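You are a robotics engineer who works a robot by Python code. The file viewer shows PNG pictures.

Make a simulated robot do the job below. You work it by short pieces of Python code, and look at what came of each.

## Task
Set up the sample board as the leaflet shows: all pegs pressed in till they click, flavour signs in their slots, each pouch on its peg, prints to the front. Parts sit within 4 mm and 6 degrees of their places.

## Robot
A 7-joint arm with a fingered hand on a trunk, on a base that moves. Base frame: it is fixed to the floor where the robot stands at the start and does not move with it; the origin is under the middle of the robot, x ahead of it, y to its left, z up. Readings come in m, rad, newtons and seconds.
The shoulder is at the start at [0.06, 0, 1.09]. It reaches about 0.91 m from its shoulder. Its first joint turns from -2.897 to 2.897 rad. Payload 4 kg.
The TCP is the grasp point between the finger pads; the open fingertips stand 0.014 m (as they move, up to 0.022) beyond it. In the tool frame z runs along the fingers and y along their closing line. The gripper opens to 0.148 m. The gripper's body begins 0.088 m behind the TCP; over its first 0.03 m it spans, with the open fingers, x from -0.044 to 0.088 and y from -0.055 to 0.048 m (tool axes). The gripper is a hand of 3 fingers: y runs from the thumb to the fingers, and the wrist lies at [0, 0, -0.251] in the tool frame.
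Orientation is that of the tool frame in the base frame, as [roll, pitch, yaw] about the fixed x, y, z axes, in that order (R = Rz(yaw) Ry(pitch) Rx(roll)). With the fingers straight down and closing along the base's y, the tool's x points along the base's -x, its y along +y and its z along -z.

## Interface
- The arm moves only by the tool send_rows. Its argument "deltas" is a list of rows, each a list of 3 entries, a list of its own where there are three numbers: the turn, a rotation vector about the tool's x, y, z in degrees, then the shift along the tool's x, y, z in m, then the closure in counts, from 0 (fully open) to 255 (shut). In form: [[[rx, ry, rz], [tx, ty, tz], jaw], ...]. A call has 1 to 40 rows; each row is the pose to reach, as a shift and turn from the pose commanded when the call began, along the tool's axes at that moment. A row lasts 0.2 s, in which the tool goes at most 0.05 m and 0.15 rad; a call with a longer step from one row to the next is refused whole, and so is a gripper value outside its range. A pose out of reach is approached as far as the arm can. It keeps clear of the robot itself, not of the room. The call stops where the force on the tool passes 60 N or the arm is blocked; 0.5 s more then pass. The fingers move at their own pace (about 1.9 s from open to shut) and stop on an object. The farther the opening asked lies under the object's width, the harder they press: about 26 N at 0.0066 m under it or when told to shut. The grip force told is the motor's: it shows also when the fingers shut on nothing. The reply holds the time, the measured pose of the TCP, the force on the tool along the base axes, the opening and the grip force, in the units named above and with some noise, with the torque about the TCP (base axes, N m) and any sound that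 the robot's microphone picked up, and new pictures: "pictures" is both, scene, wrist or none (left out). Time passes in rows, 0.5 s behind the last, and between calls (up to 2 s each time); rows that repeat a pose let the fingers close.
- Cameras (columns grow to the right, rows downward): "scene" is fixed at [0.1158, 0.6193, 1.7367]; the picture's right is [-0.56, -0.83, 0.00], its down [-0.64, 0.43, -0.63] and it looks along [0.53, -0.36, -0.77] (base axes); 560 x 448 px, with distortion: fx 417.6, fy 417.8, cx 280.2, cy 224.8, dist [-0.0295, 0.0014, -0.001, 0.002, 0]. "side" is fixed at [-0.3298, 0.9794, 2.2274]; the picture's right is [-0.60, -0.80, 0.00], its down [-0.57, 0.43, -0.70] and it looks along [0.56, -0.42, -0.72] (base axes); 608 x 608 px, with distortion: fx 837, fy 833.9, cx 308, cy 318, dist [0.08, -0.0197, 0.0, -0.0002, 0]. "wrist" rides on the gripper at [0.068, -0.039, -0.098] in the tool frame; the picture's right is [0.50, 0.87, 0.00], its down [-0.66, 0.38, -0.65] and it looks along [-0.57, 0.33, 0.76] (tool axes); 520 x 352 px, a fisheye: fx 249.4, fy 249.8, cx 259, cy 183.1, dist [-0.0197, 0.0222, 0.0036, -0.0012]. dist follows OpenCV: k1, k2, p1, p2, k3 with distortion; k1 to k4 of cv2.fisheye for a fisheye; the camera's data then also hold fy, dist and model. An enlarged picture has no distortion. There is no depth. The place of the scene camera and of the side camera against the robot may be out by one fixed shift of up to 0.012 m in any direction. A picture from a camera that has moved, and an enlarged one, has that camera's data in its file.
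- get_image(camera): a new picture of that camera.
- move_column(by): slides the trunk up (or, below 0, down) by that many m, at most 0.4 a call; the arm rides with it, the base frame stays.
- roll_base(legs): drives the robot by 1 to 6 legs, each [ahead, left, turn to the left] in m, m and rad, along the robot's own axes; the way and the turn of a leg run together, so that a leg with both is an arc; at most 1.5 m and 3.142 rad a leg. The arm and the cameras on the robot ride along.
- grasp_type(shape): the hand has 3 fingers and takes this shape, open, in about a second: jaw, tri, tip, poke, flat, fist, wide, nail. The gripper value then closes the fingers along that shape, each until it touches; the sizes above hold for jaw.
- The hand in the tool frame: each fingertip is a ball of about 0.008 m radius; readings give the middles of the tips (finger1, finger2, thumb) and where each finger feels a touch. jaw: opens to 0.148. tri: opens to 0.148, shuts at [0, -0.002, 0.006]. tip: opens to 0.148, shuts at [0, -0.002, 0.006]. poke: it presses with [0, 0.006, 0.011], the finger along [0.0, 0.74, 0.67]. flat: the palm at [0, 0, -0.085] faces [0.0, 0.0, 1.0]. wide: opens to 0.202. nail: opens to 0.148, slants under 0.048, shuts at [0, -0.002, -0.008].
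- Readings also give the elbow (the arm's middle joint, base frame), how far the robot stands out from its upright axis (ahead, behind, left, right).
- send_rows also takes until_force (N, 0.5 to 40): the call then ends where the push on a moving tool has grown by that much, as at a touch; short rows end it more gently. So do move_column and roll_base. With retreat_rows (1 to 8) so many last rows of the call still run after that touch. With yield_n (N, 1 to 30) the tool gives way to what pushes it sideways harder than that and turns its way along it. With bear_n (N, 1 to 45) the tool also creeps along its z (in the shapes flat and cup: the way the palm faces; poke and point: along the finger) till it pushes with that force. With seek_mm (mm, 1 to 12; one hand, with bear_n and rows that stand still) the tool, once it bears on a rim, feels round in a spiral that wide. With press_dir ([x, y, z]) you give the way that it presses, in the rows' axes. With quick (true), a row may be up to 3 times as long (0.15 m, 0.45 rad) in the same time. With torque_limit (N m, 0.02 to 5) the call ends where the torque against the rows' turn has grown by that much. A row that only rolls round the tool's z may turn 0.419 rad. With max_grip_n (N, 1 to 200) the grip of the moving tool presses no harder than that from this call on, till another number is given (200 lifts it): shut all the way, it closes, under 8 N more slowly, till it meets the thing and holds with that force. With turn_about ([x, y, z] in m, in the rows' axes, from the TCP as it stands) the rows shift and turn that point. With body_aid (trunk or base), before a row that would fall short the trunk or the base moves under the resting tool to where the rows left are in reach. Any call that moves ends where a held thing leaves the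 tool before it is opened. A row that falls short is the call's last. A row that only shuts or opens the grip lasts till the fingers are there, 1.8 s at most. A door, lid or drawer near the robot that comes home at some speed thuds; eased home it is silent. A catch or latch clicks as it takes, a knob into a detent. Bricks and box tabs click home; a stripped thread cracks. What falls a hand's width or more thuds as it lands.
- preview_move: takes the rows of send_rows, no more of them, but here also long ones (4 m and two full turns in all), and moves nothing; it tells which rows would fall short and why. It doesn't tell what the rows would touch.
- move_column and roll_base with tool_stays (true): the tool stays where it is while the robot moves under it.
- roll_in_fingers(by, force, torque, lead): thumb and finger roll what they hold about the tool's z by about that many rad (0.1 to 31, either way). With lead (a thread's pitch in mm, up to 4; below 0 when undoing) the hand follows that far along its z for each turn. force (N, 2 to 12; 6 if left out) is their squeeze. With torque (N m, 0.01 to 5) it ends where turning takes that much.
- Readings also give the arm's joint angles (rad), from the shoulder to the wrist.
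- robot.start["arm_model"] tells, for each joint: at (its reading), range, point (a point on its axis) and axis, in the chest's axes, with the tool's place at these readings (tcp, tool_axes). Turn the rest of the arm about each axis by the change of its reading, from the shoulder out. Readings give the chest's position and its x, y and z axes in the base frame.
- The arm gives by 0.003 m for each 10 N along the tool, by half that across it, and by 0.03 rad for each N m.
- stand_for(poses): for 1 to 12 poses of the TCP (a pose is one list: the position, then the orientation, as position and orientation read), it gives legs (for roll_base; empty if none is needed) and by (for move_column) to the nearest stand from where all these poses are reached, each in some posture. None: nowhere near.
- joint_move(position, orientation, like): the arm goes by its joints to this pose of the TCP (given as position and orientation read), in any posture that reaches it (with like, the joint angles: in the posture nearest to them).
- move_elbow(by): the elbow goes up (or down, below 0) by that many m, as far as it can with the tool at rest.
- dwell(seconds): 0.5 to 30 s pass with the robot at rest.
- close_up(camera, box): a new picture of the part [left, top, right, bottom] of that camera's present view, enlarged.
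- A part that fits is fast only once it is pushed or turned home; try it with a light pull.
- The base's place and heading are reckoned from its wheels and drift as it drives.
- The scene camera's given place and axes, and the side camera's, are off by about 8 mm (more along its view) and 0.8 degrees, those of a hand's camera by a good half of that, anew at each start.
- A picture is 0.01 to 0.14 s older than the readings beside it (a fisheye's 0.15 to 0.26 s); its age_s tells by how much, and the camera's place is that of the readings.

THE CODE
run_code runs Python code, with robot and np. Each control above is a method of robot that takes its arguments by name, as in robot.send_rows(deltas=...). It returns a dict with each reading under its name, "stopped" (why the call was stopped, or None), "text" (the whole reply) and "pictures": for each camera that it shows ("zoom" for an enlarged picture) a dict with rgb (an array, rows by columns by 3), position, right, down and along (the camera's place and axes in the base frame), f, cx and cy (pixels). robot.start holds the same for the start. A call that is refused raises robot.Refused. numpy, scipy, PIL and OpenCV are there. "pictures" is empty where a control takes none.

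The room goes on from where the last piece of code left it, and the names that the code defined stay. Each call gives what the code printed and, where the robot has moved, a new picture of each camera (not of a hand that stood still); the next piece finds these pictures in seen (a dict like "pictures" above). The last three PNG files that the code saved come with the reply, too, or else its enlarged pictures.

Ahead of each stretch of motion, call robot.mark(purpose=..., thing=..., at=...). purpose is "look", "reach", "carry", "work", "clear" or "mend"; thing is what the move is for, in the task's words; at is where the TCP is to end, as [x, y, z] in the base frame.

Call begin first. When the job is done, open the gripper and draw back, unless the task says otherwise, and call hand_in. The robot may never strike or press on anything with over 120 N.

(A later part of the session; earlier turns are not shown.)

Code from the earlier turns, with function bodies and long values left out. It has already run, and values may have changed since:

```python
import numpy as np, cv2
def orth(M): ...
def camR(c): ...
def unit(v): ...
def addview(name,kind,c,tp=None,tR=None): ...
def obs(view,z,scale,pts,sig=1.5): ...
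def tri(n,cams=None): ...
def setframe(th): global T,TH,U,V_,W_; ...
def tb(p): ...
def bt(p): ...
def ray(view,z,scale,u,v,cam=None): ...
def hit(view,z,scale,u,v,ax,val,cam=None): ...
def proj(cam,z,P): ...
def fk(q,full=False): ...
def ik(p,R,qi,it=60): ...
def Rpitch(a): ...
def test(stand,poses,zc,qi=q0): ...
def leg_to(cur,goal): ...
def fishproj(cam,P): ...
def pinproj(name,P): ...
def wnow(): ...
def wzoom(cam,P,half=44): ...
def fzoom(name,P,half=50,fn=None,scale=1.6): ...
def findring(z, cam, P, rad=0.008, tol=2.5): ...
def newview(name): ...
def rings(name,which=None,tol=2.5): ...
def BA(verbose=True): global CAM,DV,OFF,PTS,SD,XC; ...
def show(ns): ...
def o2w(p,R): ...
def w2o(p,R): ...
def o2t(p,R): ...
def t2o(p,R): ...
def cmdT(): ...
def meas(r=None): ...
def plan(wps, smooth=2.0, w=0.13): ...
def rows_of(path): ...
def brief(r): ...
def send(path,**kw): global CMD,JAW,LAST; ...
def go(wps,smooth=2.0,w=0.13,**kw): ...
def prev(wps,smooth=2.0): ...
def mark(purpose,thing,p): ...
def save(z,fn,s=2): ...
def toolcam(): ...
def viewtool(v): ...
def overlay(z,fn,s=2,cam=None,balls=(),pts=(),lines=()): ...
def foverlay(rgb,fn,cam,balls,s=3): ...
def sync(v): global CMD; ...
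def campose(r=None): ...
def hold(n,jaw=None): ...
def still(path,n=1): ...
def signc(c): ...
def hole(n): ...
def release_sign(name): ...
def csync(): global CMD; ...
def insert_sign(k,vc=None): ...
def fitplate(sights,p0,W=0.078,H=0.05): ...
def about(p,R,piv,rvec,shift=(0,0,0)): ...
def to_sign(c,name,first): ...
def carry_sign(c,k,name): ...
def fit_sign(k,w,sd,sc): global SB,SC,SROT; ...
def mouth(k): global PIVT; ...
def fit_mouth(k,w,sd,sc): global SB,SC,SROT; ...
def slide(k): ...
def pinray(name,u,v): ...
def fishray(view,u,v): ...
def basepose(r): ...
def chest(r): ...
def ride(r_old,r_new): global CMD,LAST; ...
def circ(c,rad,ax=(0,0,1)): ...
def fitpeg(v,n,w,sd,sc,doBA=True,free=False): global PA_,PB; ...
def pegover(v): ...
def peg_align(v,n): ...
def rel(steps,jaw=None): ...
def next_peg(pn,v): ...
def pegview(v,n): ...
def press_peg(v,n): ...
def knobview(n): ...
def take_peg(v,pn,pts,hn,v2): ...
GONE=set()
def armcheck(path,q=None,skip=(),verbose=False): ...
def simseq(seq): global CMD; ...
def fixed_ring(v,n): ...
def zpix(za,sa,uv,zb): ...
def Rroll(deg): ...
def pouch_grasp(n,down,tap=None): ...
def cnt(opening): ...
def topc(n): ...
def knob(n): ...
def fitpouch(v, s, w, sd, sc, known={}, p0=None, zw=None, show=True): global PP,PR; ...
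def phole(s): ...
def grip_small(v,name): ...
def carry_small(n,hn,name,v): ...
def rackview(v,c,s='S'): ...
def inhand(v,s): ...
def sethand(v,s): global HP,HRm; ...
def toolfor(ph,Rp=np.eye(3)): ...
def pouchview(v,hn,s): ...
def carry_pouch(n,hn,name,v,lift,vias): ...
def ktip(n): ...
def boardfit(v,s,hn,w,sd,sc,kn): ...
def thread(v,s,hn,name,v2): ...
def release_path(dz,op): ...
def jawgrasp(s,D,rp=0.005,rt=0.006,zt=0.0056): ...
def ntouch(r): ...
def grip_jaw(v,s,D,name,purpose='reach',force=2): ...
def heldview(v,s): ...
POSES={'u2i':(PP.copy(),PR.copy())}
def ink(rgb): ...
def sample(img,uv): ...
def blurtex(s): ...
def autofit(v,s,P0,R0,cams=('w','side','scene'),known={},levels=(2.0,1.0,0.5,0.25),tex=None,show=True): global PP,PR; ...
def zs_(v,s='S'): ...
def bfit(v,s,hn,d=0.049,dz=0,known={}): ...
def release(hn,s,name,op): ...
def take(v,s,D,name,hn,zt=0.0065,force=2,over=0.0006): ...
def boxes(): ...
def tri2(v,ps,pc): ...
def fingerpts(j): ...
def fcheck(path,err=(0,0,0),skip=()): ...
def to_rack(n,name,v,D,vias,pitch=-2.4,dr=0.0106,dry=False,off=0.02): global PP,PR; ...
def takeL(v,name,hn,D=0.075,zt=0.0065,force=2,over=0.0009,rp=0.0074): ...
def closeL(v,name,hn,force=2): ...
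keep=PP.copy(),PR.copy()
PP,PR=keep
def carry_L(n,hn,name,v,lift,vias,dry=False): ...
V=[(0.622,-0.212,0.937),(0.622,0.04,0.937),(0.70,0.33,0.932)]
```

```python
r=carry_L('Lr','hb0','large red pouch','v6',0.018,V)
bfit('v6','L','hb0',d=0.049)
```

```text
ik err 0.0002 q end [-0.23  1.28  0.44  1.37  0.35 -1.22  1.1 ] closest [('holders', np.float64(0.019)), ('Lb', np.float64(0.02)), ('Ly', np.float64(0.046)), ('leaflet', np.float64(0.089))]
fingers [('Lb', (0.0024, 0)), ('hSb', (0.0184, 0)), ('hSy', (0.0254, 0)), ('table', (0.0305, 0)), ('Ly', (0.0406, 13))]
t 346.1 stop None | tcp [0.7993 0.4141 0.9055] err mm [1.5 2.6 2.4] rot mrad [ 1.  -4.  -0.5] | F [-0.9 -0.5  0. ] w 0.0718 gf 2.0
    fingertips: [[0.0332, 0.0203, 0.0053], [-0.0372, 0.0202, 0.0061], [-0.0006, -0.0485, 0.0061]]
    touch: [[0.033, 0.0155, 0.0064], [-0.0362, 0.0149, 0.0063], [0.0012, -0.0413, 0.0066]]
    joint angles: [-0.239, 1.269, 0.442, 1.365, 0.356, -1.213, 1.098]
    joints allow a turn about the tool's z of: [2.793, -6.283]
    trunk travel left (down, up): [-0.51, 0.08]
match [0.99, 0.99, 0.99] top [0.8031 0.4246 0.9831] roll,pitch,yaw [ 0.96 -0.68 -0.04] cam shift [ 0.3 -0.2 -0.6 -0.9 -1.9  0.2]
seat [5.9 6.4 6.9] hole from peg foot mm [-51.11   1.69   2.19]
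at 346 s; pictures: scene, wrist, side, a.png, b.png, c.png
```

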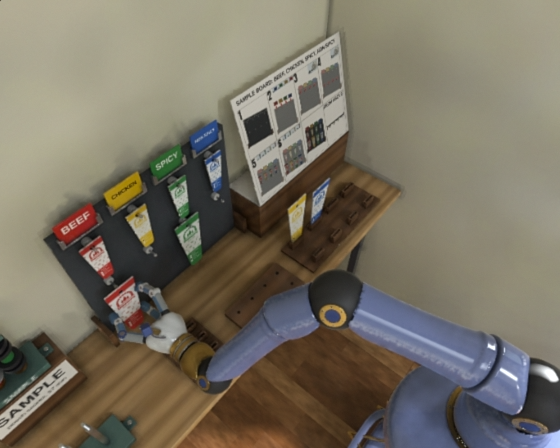

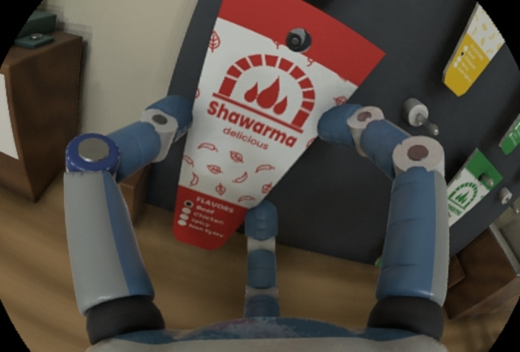

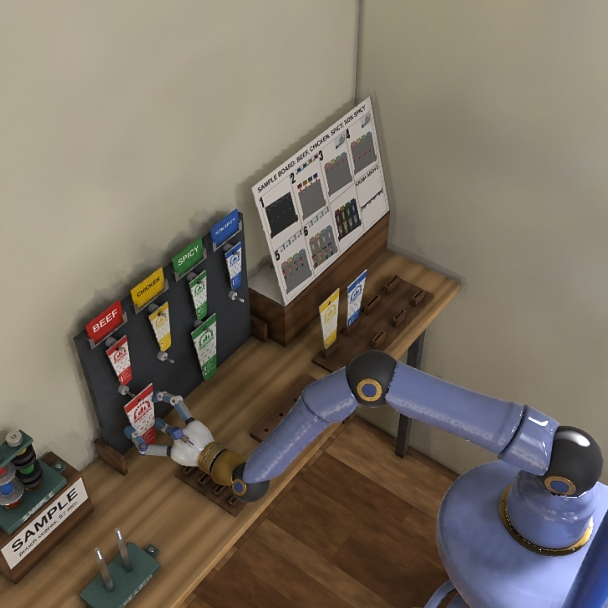

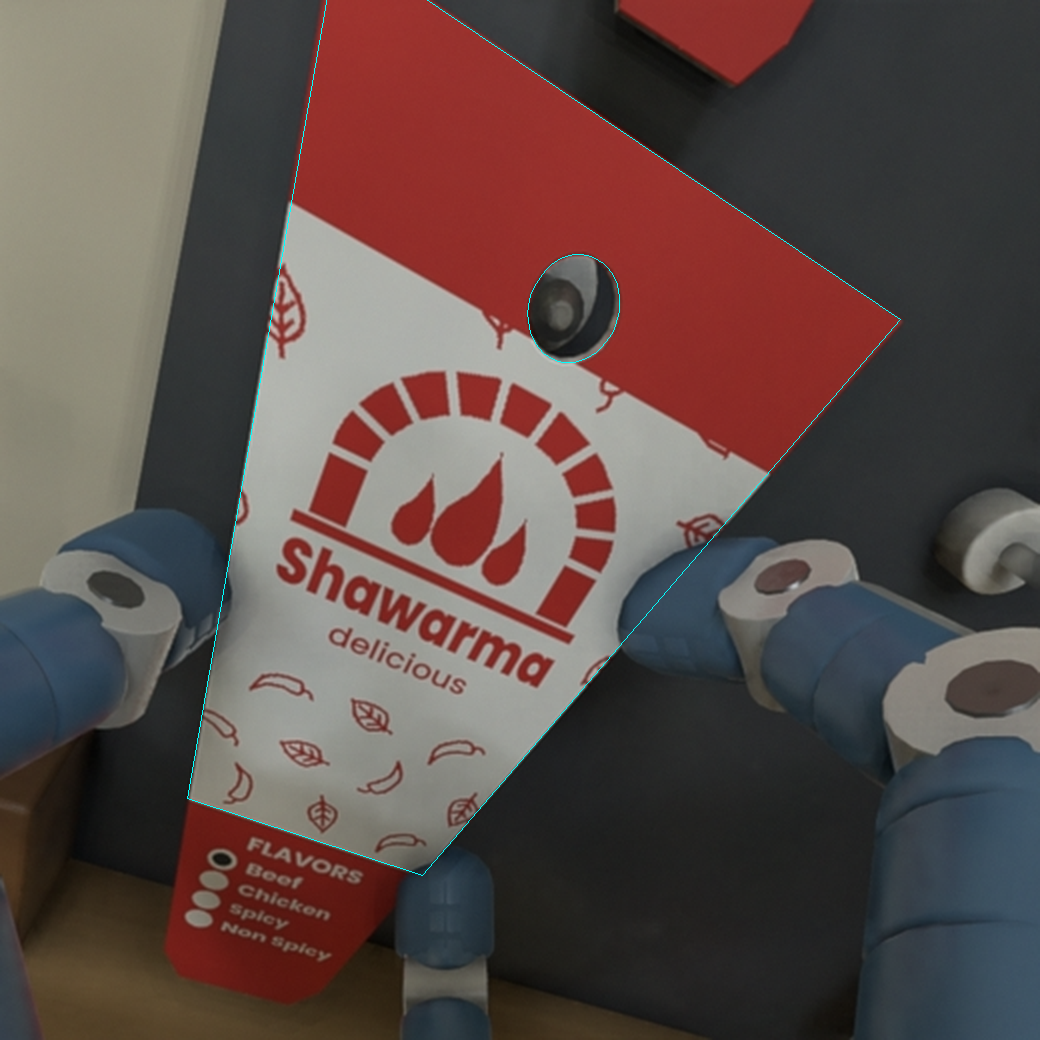

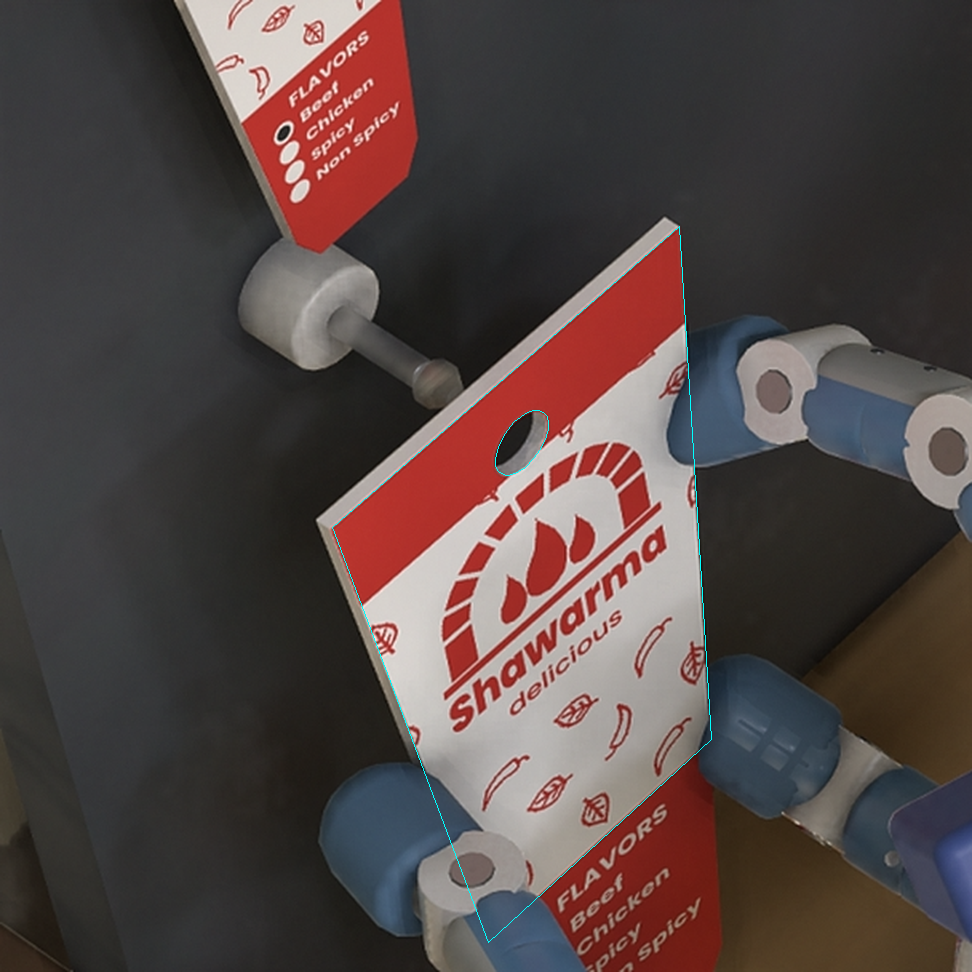

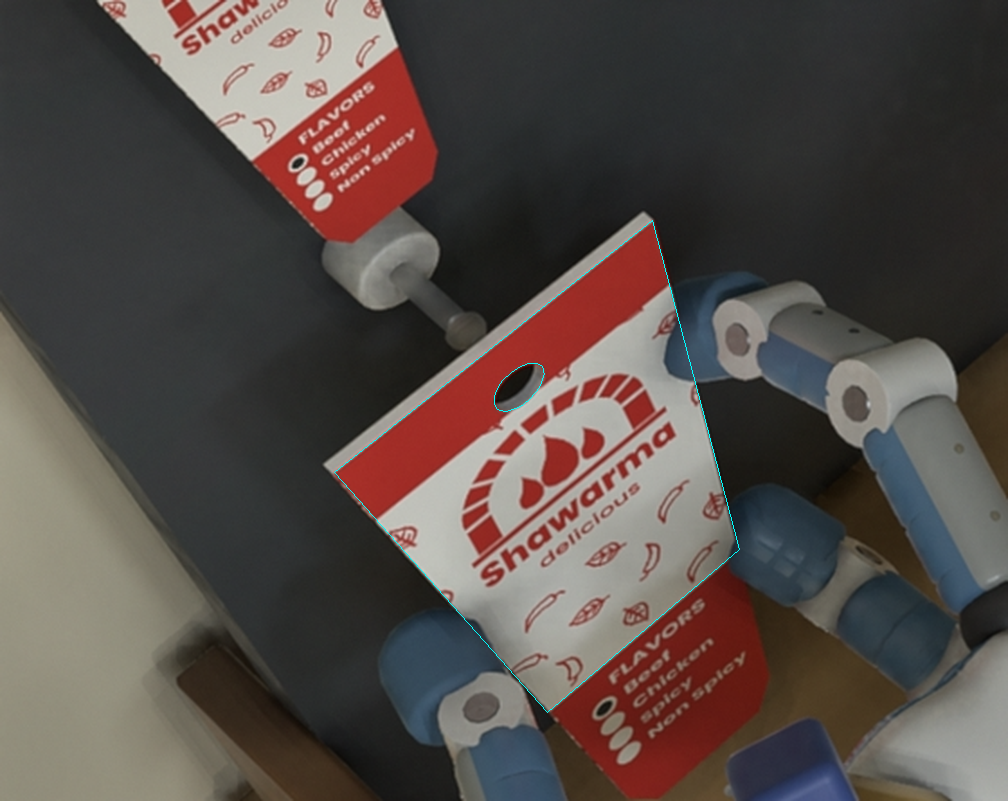

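```python
q=bfit('v6','L','hb0',d=0.051,dz=0.002,known=dict(thb0=(561,315)))
off=(phole('L')-hole('hb0'))*1000
if q>0.9 and abs(off[1]-1.69)<1 and abs(off[2]-2.19)<1:
    r=thread('v6','L','hb0','large red pouch','v6b')
    bfit('v6b','L','hb0',d=0.021,dz=-0.002)
```

```text
match [0.99, 0.99, 0.99] top [0.8031 0.4246 0.983 ] roll,pitch,yaw [ 0.97 -0.68 -0.03] cam shift [ 0.3 -0.2 -0.7 -0.8 -1.8  0. ]
seat [5.9 6.4 6.9] hole from peg foot mm [-51.06   1.65   2.12]
sync [1.3 2.2 3.6] [-0.4 -7.6  1.1]
t 348.7 stop None | tcp [0.8277 0.4093 0.9009] err mm [-0.8 -1.7 -1.3] rot mrad [ 4.3  7.2 -4.5] | F [-0.1 -0.9  0.6] w 0.0718 gf 1.9
    fingertips: [[0.0332, 0.0203, 0.0053], [-0.0373, 0.0202, 0.0068], [-0.0006, -0.0485, 0.0061]]
    touch: [[0.0328, 0.0166, 0.006], [-0.0361, 0.0153, 0.0062], [0.0006, -0.0406, 0.0057]]
    joint angles: [-0.241, 1.318, 0.431, 1.227, 0.36, -1.108, 1.059]
    joints allow a turn about the tool's z of: [2.793, -6.283]
    trunk travel left (down, up): [-0.51, 0.08]
match [0.99, 0.98, 0.98] top [0.8329 0.4228 0.9782] roll,pitch,yaw [ 0.19  0.13 -0.01] cam shift [-0.8  1.  -0.8 -1.1 -2.5  0.7]
seat [6.  6.5 6.9] hole from peg foot mm [-21.48  -0.38  -2.64]
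at 349 s; pictures: scene, wrist, side, a.png, b.png, c.png
```

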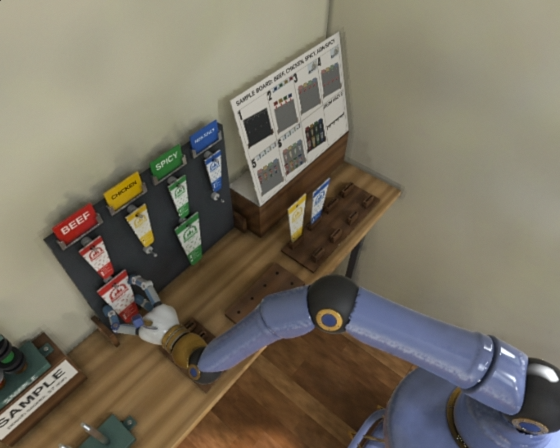

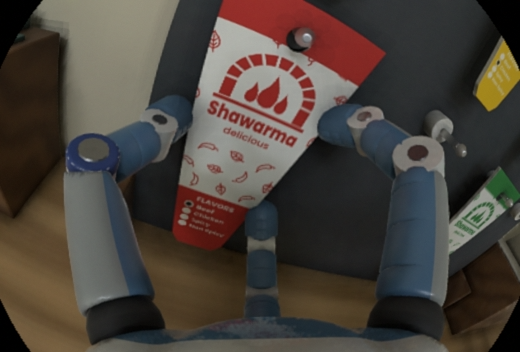

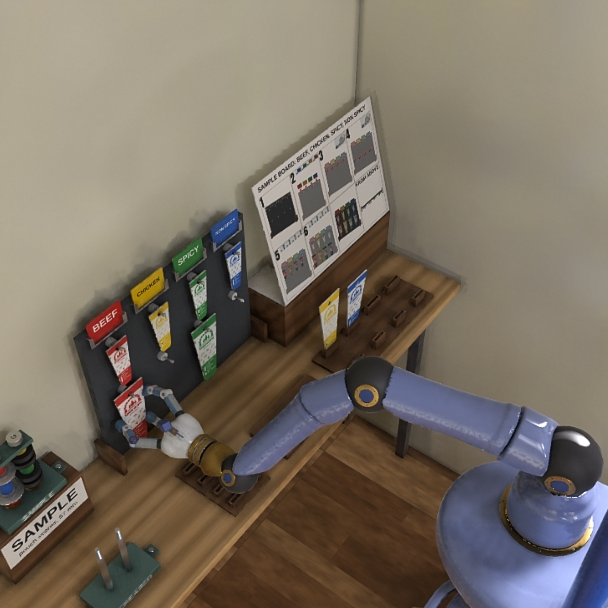

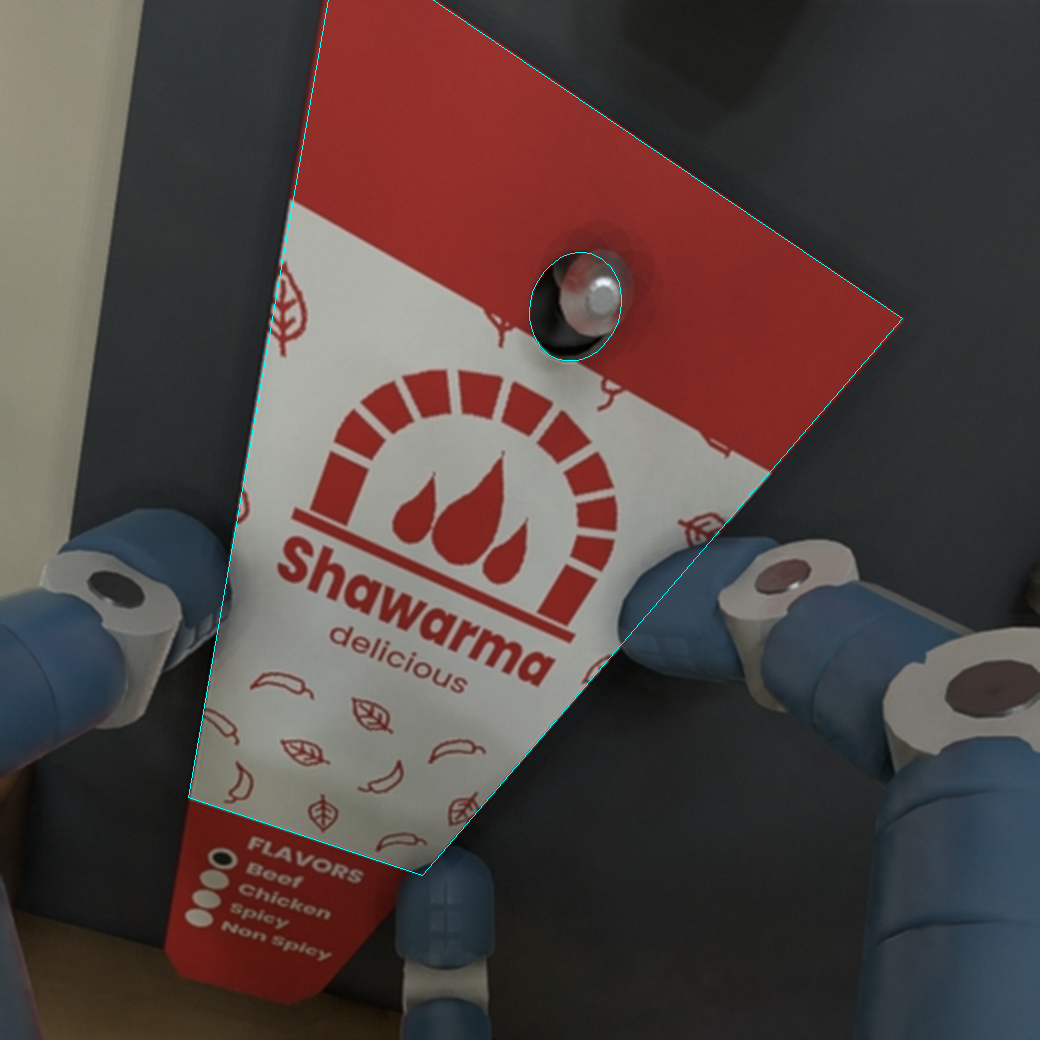

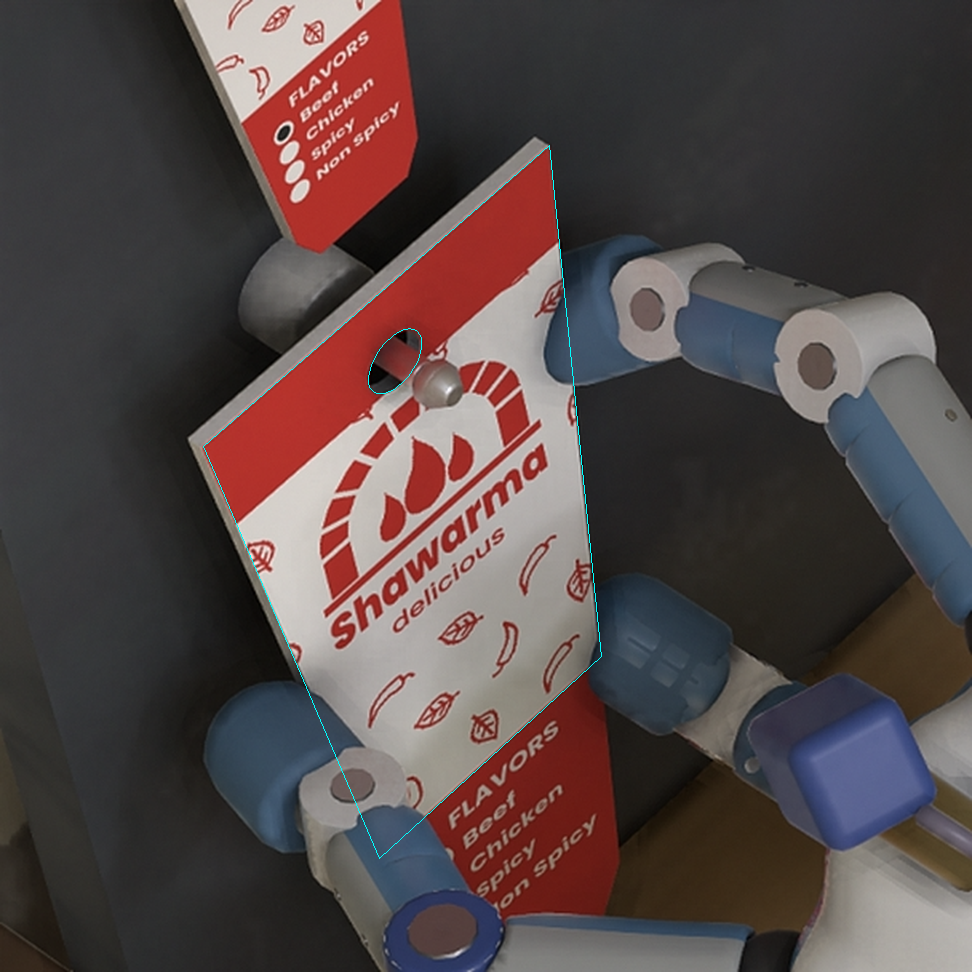

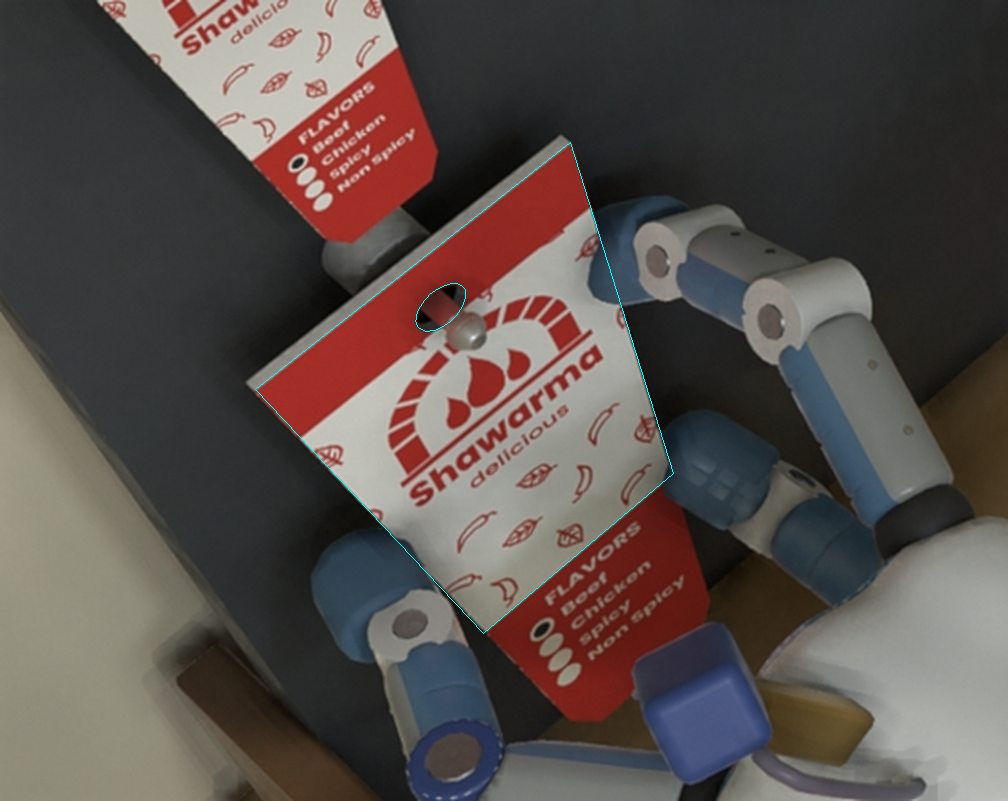

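```python
r=release('hb0','L','large red pouch',0.098)
pouchview('v6c','hb0','L'); bfit('v6c','L','hb0',d=0.021,dz=-0.003)
V2=[(0.70,0.33,0.91),(0.612,0.06,0.915)]
to_rack('Lb','large blue pouch','u7',0.073,V2,dry=True)
```

```text
settle [ 0.4764  0.3817 -0.0618]
t 350.8 stop None | tcp [0.8292 0.4087 0.9007] err mm [ 0.2 -1.6 -1.3] rot mrad [ 3.2  7.4 -3.5] | F [-0.8 -1.1  0.6] w 0.0951 gf 0.0
    fingertips: [[0.0493, 0.0282, 0.0062], [-0.049, 0.0277, 0.0059], [-0.0005, -0.056, 0.0051]]
    joint angles: [-0.241, 1.319, 0.429, 1.223, 0.358, -1.105, 1.059]
    joints allow a turn about the tool's z of: [2.793, -6.283]
    trunk travel left (down, up): [-0.51, 0.08]
match [0.99, 0.98, 0.98] top [0.8329 0.4233 0.9782] roll,pitch,yaw [ 0.13 -0.82  0.05] cam shift [ 0.1  0.9  0.1 -1.3 -1.1  0.5]
seat [5.6 7.6 7.1] hole from peg foot mm [-21.25   0.15  -2.63]
G [ 0.665  -0.1227  0.8848] opening 0.09741431774739297
ik err 0.0002 q end [ 0.54  1.14 -0.2   1.85 -0.61 -1.58  1.91] closest [('holders', np.float64(0.01)), ('Ly', np.float64(0.043)), ('leaflet', np.float64(0.11)), ('wall', np.float64(0.237))]
fingers [('Lb', (0.0061, 21)), ('hSr', (0.0063, 18)), ('table', (0.0102, 22)), ('hSb', (0.0135, 22)), ('hSg', (0.0209, 15))]
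24
every row is in reach
fingertips at the last pose, as now bent (base frame): [[0.662, 0.029, 0.929], [0.663, 0.04, 0.831], [0.639, 0.114, 0.889]]
at 351 s; pictures: scene, wrist, side, a.png, b.png, c.png
```

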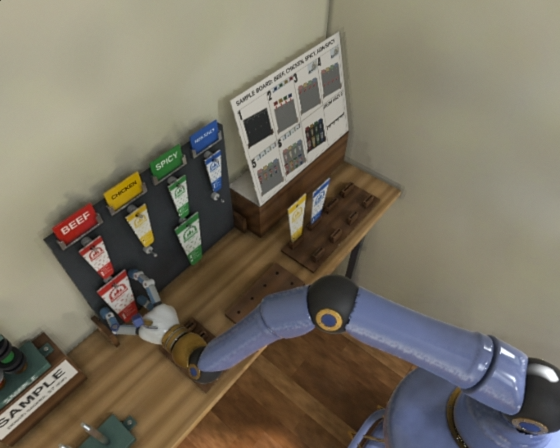

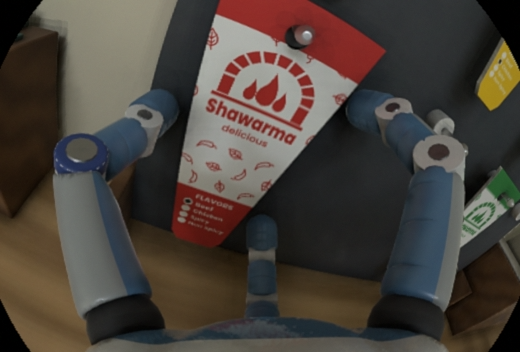

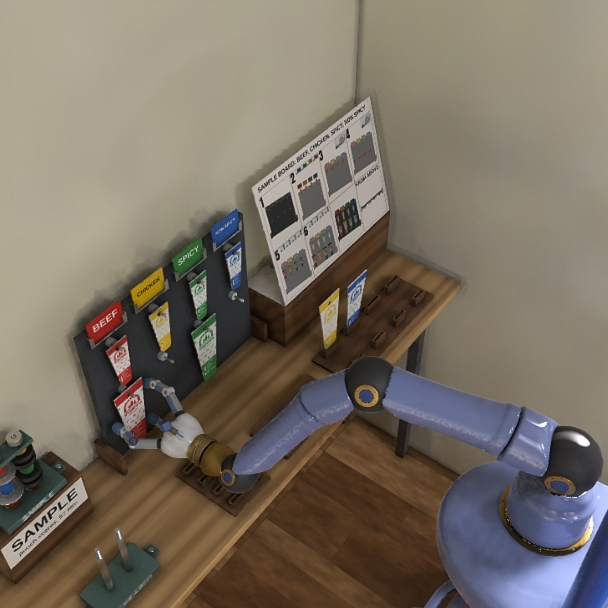

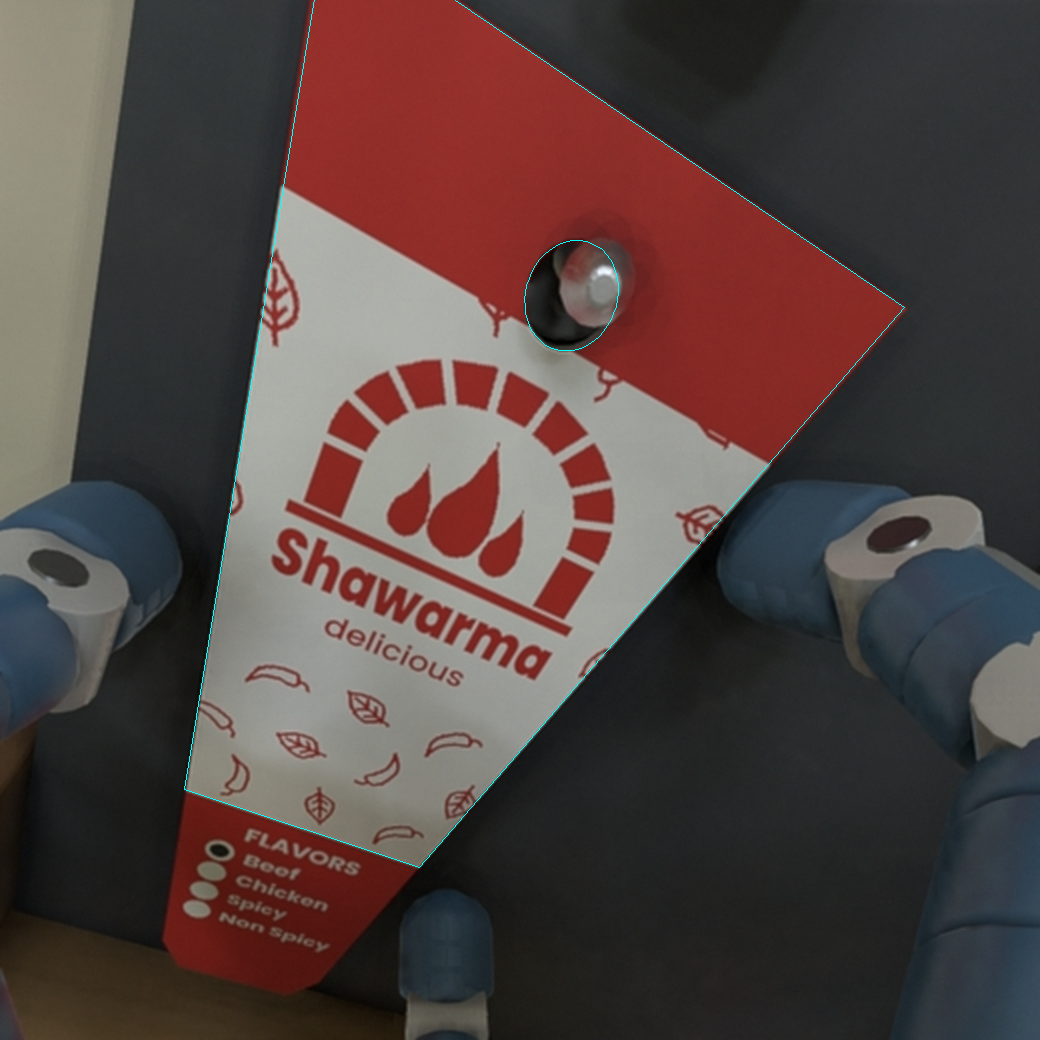

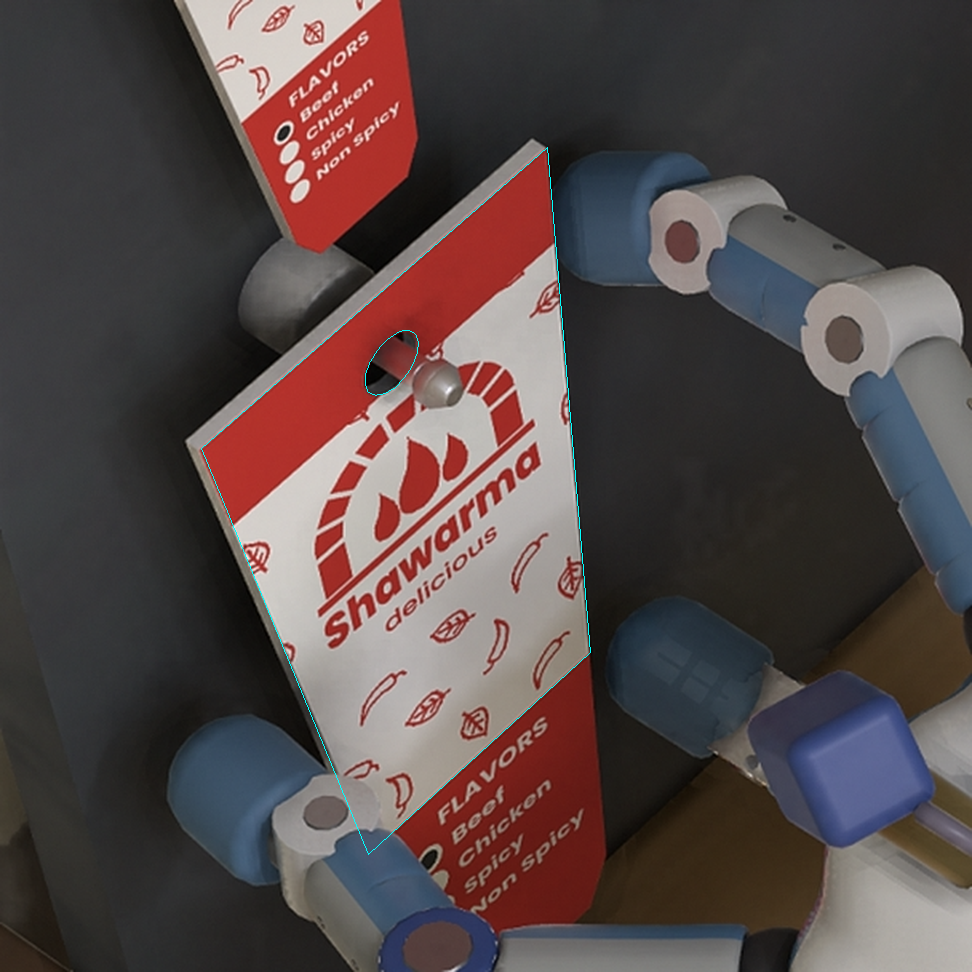

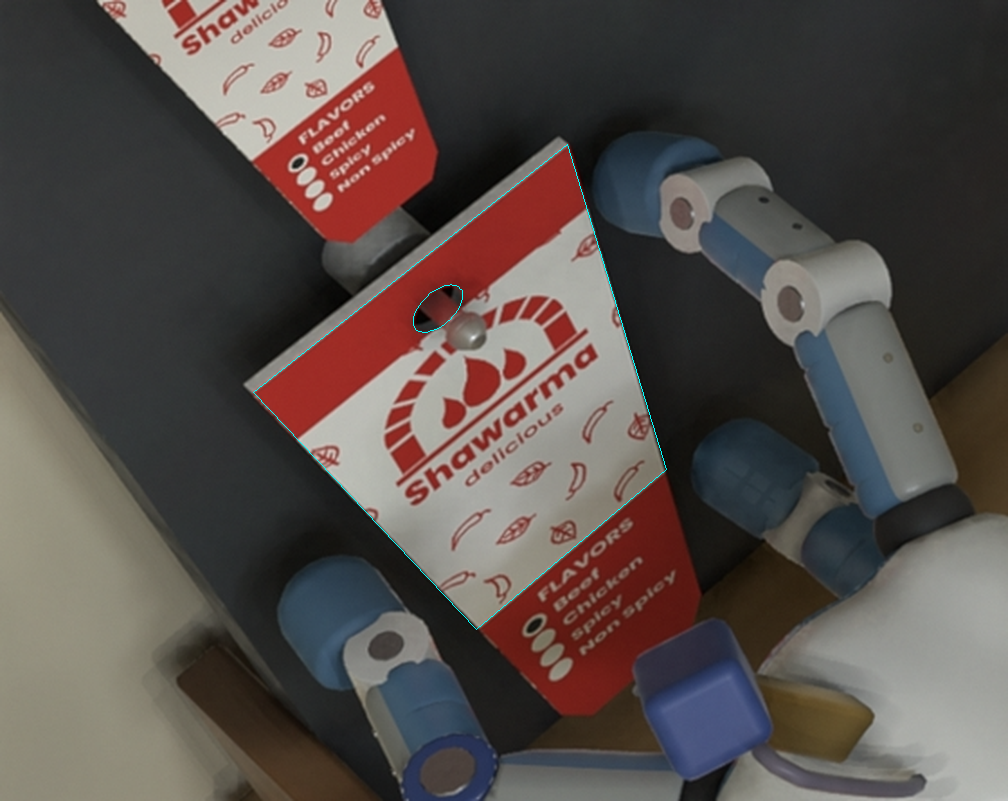

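```python
r=to_rack('Lb','large blue pouch','u7',0.073,V2)
```

```text
G [ 0.665  -0.1227  0.8848] opening 0.09741431774739297
ik err 0.0002 q end [ 0.54  1.14 -0.2   1.85 -0.61 -1.58  1.91] closest [('holders', np.float64(0.01)), ('Ly', np.float64(0.043)), ('leaflet', np.float64(0.11)), ('wall', np.float64(0.237))]
fingers [('Lb', (0.0061, 21)), ('hSr', (0.0063, 18)), ('table', (0.0102, 22)), ('hSb', (0.0135, 22)), ('hSg', (0.0209, 15))]
24
t 355.7 stop None | tcp [ 0.6438 -0.1219  0.8817] err mm [-1.2  0.8 -2.2] rot mrad [1.2 8.3 1.5] | F [-0.1  0.8  0.8] w 0.0952 gf 0.0
    fingertips: [[0.0493, 0.0282, 0.0062], [-0.049, 0.0277, 0.0059], [-0.0002, -0.0567, 0.005]]
    joint angles: [0.543, 1.138, -0.201, 1.852, -0.609, -1.58, 1.913]
    joints allow a turn about the tool's z of: [2.443, -6.109]
    trunk travel left (down, up): [-0.51, 0.08]
match [0.98, 0.98, 0.93] top [ 0.6673 -0.112   0.9575] roll,pitch,yaw [ 0.04 -2.71  0.12] cam shift [ 0.  -0.3 -1.1  0.1 -1.8  0.1]
seat [28.9 29.7 28.9]
at 356 s; pictures: scene, wrist, side, a.png, b.png, c.png
```

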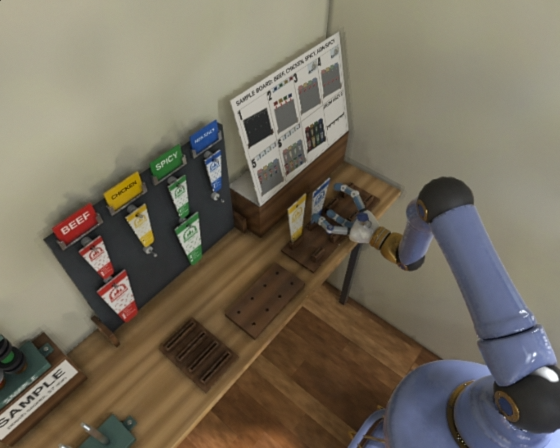

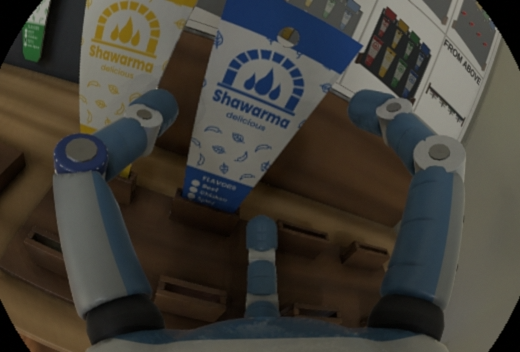

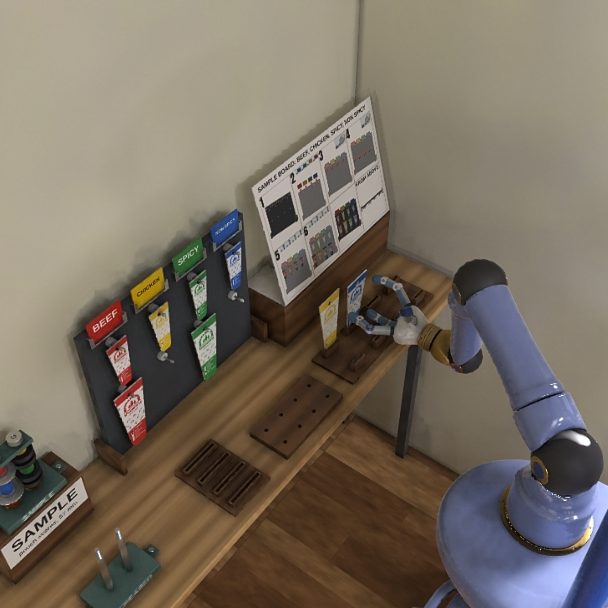

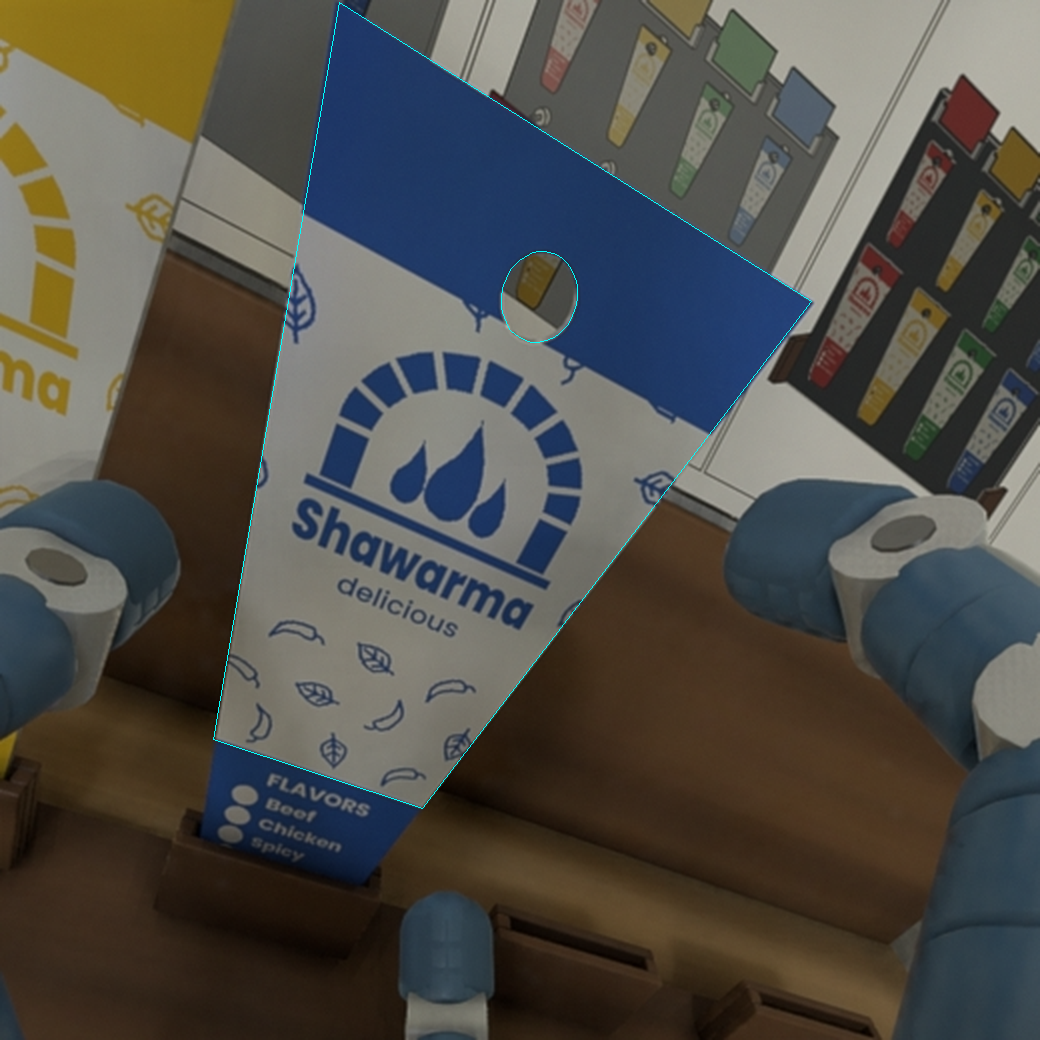

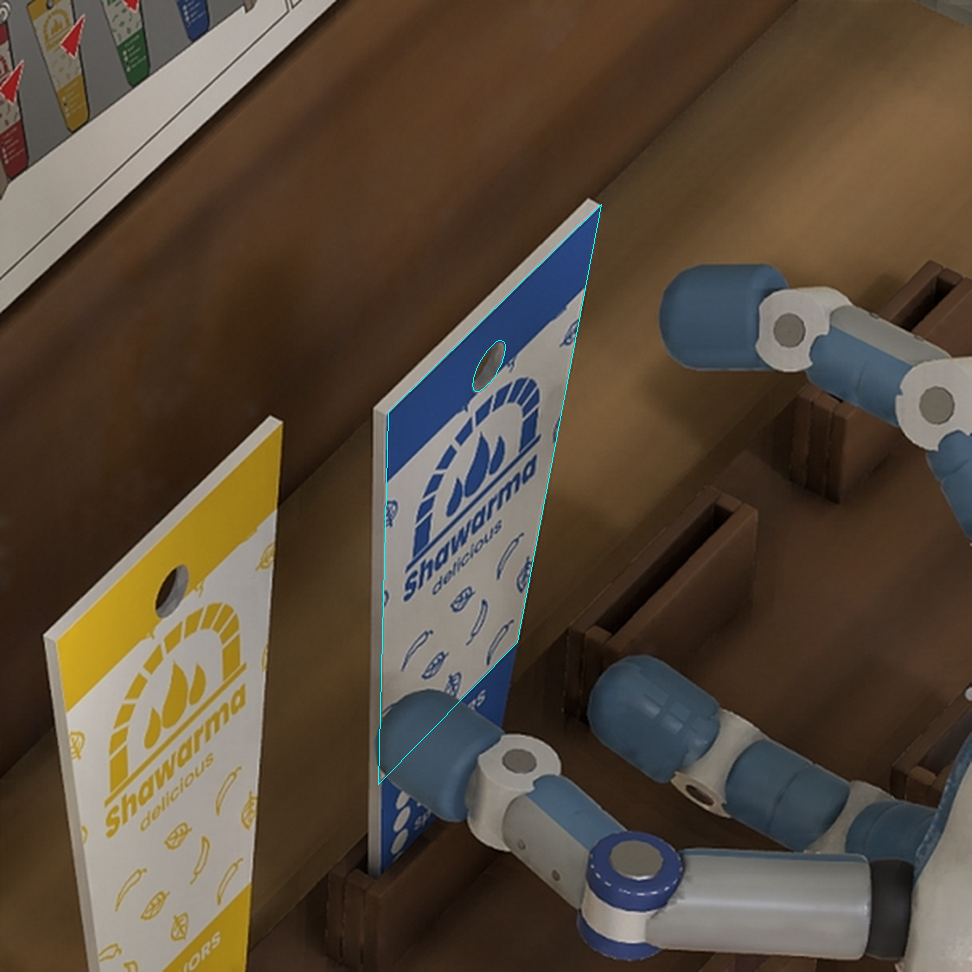

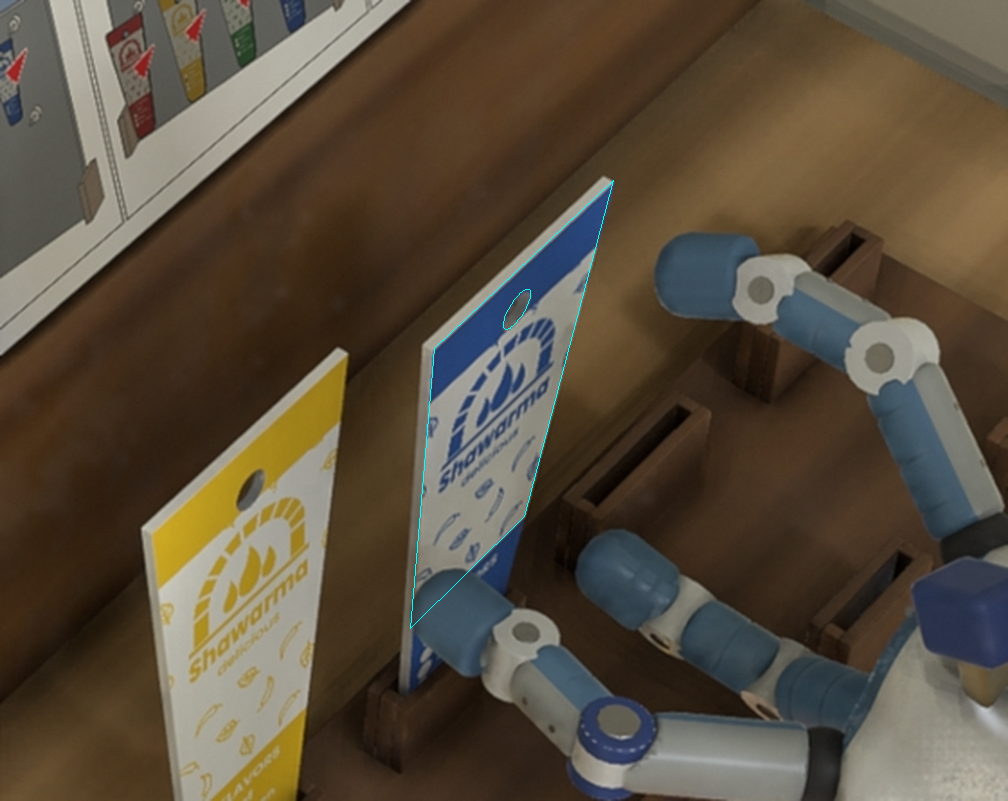

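```python
def takeL(v,name,hn,D=0.075,zt=0.0066,force=2,over=0.0005,rp=0.007):
    s='L'; sync(v); G,R,r_=jawgrasp(s,D,rp=rp,zt=zt+over); n=PR[:,0]; print('from',np.round((cmdT()[0]-G)*1000,1))
    mark('reach',name,G)
    r=send(still(plan([(G-n*0.014,R,None,0.007),(G-n*0.005,R,None,0.006),(G,None,None,0.003)],1,w=0.03)))
    heldview(v+'a',s); q=autofit(v+'a',s,PP,PR); z=zs_(v+'a',s); print('seat',z,'off',np.round((jawgrasp(s,D,rp=rp,zt=zt)[0]-viewtool(v+'a')[0])*1000,1))
    if q<0.8 or z.min()<4 or z.max()>9: print('ODD'); return
    if z.min()<5.9 or z.max()>7.4: print('SEAT?'); return
    return closeL(v,name,hn,force)
r=takeL('u7','large blue pouch','hb3')
```

```text
sync [-1.9 -1.4 -1.5] [ 0.8  4.5 -2.2]
from [-22.1  -0.3   0.1]
t 357.5 stop None | tcp [ 0.6666 -0.1236  0.8811] err mm [ 1.4  0.2 -1.2] rot mrad [-0.7  2.3 -0.2] | F [-0.  -0.7 -0.2] w 0.0952 gf 0.0
    fingertips: [[0.0493, 0.0282, 0.0062], [-0.049, 0.0277, 0.0059], [-0.0002, -0.0567, 0.005]]
    joint angles: [0.532, 1.159, -0.178, 1.782, -0.586, -1.534, 1.922]
    joints allow a turn about the tool's z of: [2.443, -6.109]
    trunk travel left (down, up): [-0.51, 0.08]
match [0.98, 0.94, 0.9] top [ 0.6671 -0.1116  0.958 ] roll,pitch,yaw [ 0.04 -2.72  0.11] cam shift [-0.1 -1.8 -0.7 -0.3 -1.9 -0.2]
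seat [6.4 6.2 6.3] off [-0.3 -0.4 -0.1]
t 359.0 stop None | tcp [ 0.6666 -0.1236  0.8811] err mm [ 1.4  0.2 -1.2] rot mrad [-0.7  2.3 -5.2] | F [-0.3 -0.4 -0.2] w 0.075 gf 2.2
    mean force: [-0.03, -0.01, 0.14]
    fingertips: [[0.0365, 0.0212, 0.0048], [-0.0371, 0.0221, 0.005], [-0.0001, -0.0468, 0.0059]]
    touch: [[0.0373, 0.0172, 0.0045], [-0.0371, 0.0161, 0.0043], [0.0016, -0.0405, 0.0056]]
    joint angles: [0.532, 1.159, -0.178, 1.78, -0.586, -1.536, 1.922]
    joints allow a turn about the tool's z of: [2.443, -6.109]
    trunk travel left (down, up): [-0.51, 0.08]
match [0.98, 0.94, 0.89] top [ 0.6671 -0.1119  0.9581] roll,pitch,yaw [-0.43 -2.91 -0.25] cam shift [ 0.2 -2.4 -1.8  3.8 -1.1 -1.6]
seat closed [6.3 6.4 6.5]
t 360.3 stop None | tcp [ 0.6664 -0.1248  0.8948] err mm [ 1.  -1.1  0.5] rot mrad [-0.6  2.5 -4.2] | F [ 0.2  0.3 -0.3] w 0.0738 gf 2.9
    fingertips: [[0.0378, 0.021, 0.0065], [-0.036, 0.0221, 0.0052], [-0.0001, -0.0468, 0.0059]]
    touch: [[0.0371, 0.0163, 0.0056], [-0.0363, 0.0157, 0.0058], [0.0005, -0.0399, 0.0056]]
    joint angles: [0.532, 1.124, -0.18, 1.803, -0.595, -1.524, 1.93]
    joints allow a turn about the tool's z of: [2.443, -6.109]
    trunk travel left (down, up): [-0.51, 0.08]
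match [0.98, 0.94, 0.89] top [ 0.6672 -0.1114  0.971 ] roll,pitch,yaw [-0.39 -2.7  -0.44] cam shift [-0.5  0.4 -0.3  0.7 -2.  -0. ]
seat lifted [6.1 6.  6.6]
at 360 s; pictures: scene, wrist, side, a.png, b.png, c.png
```

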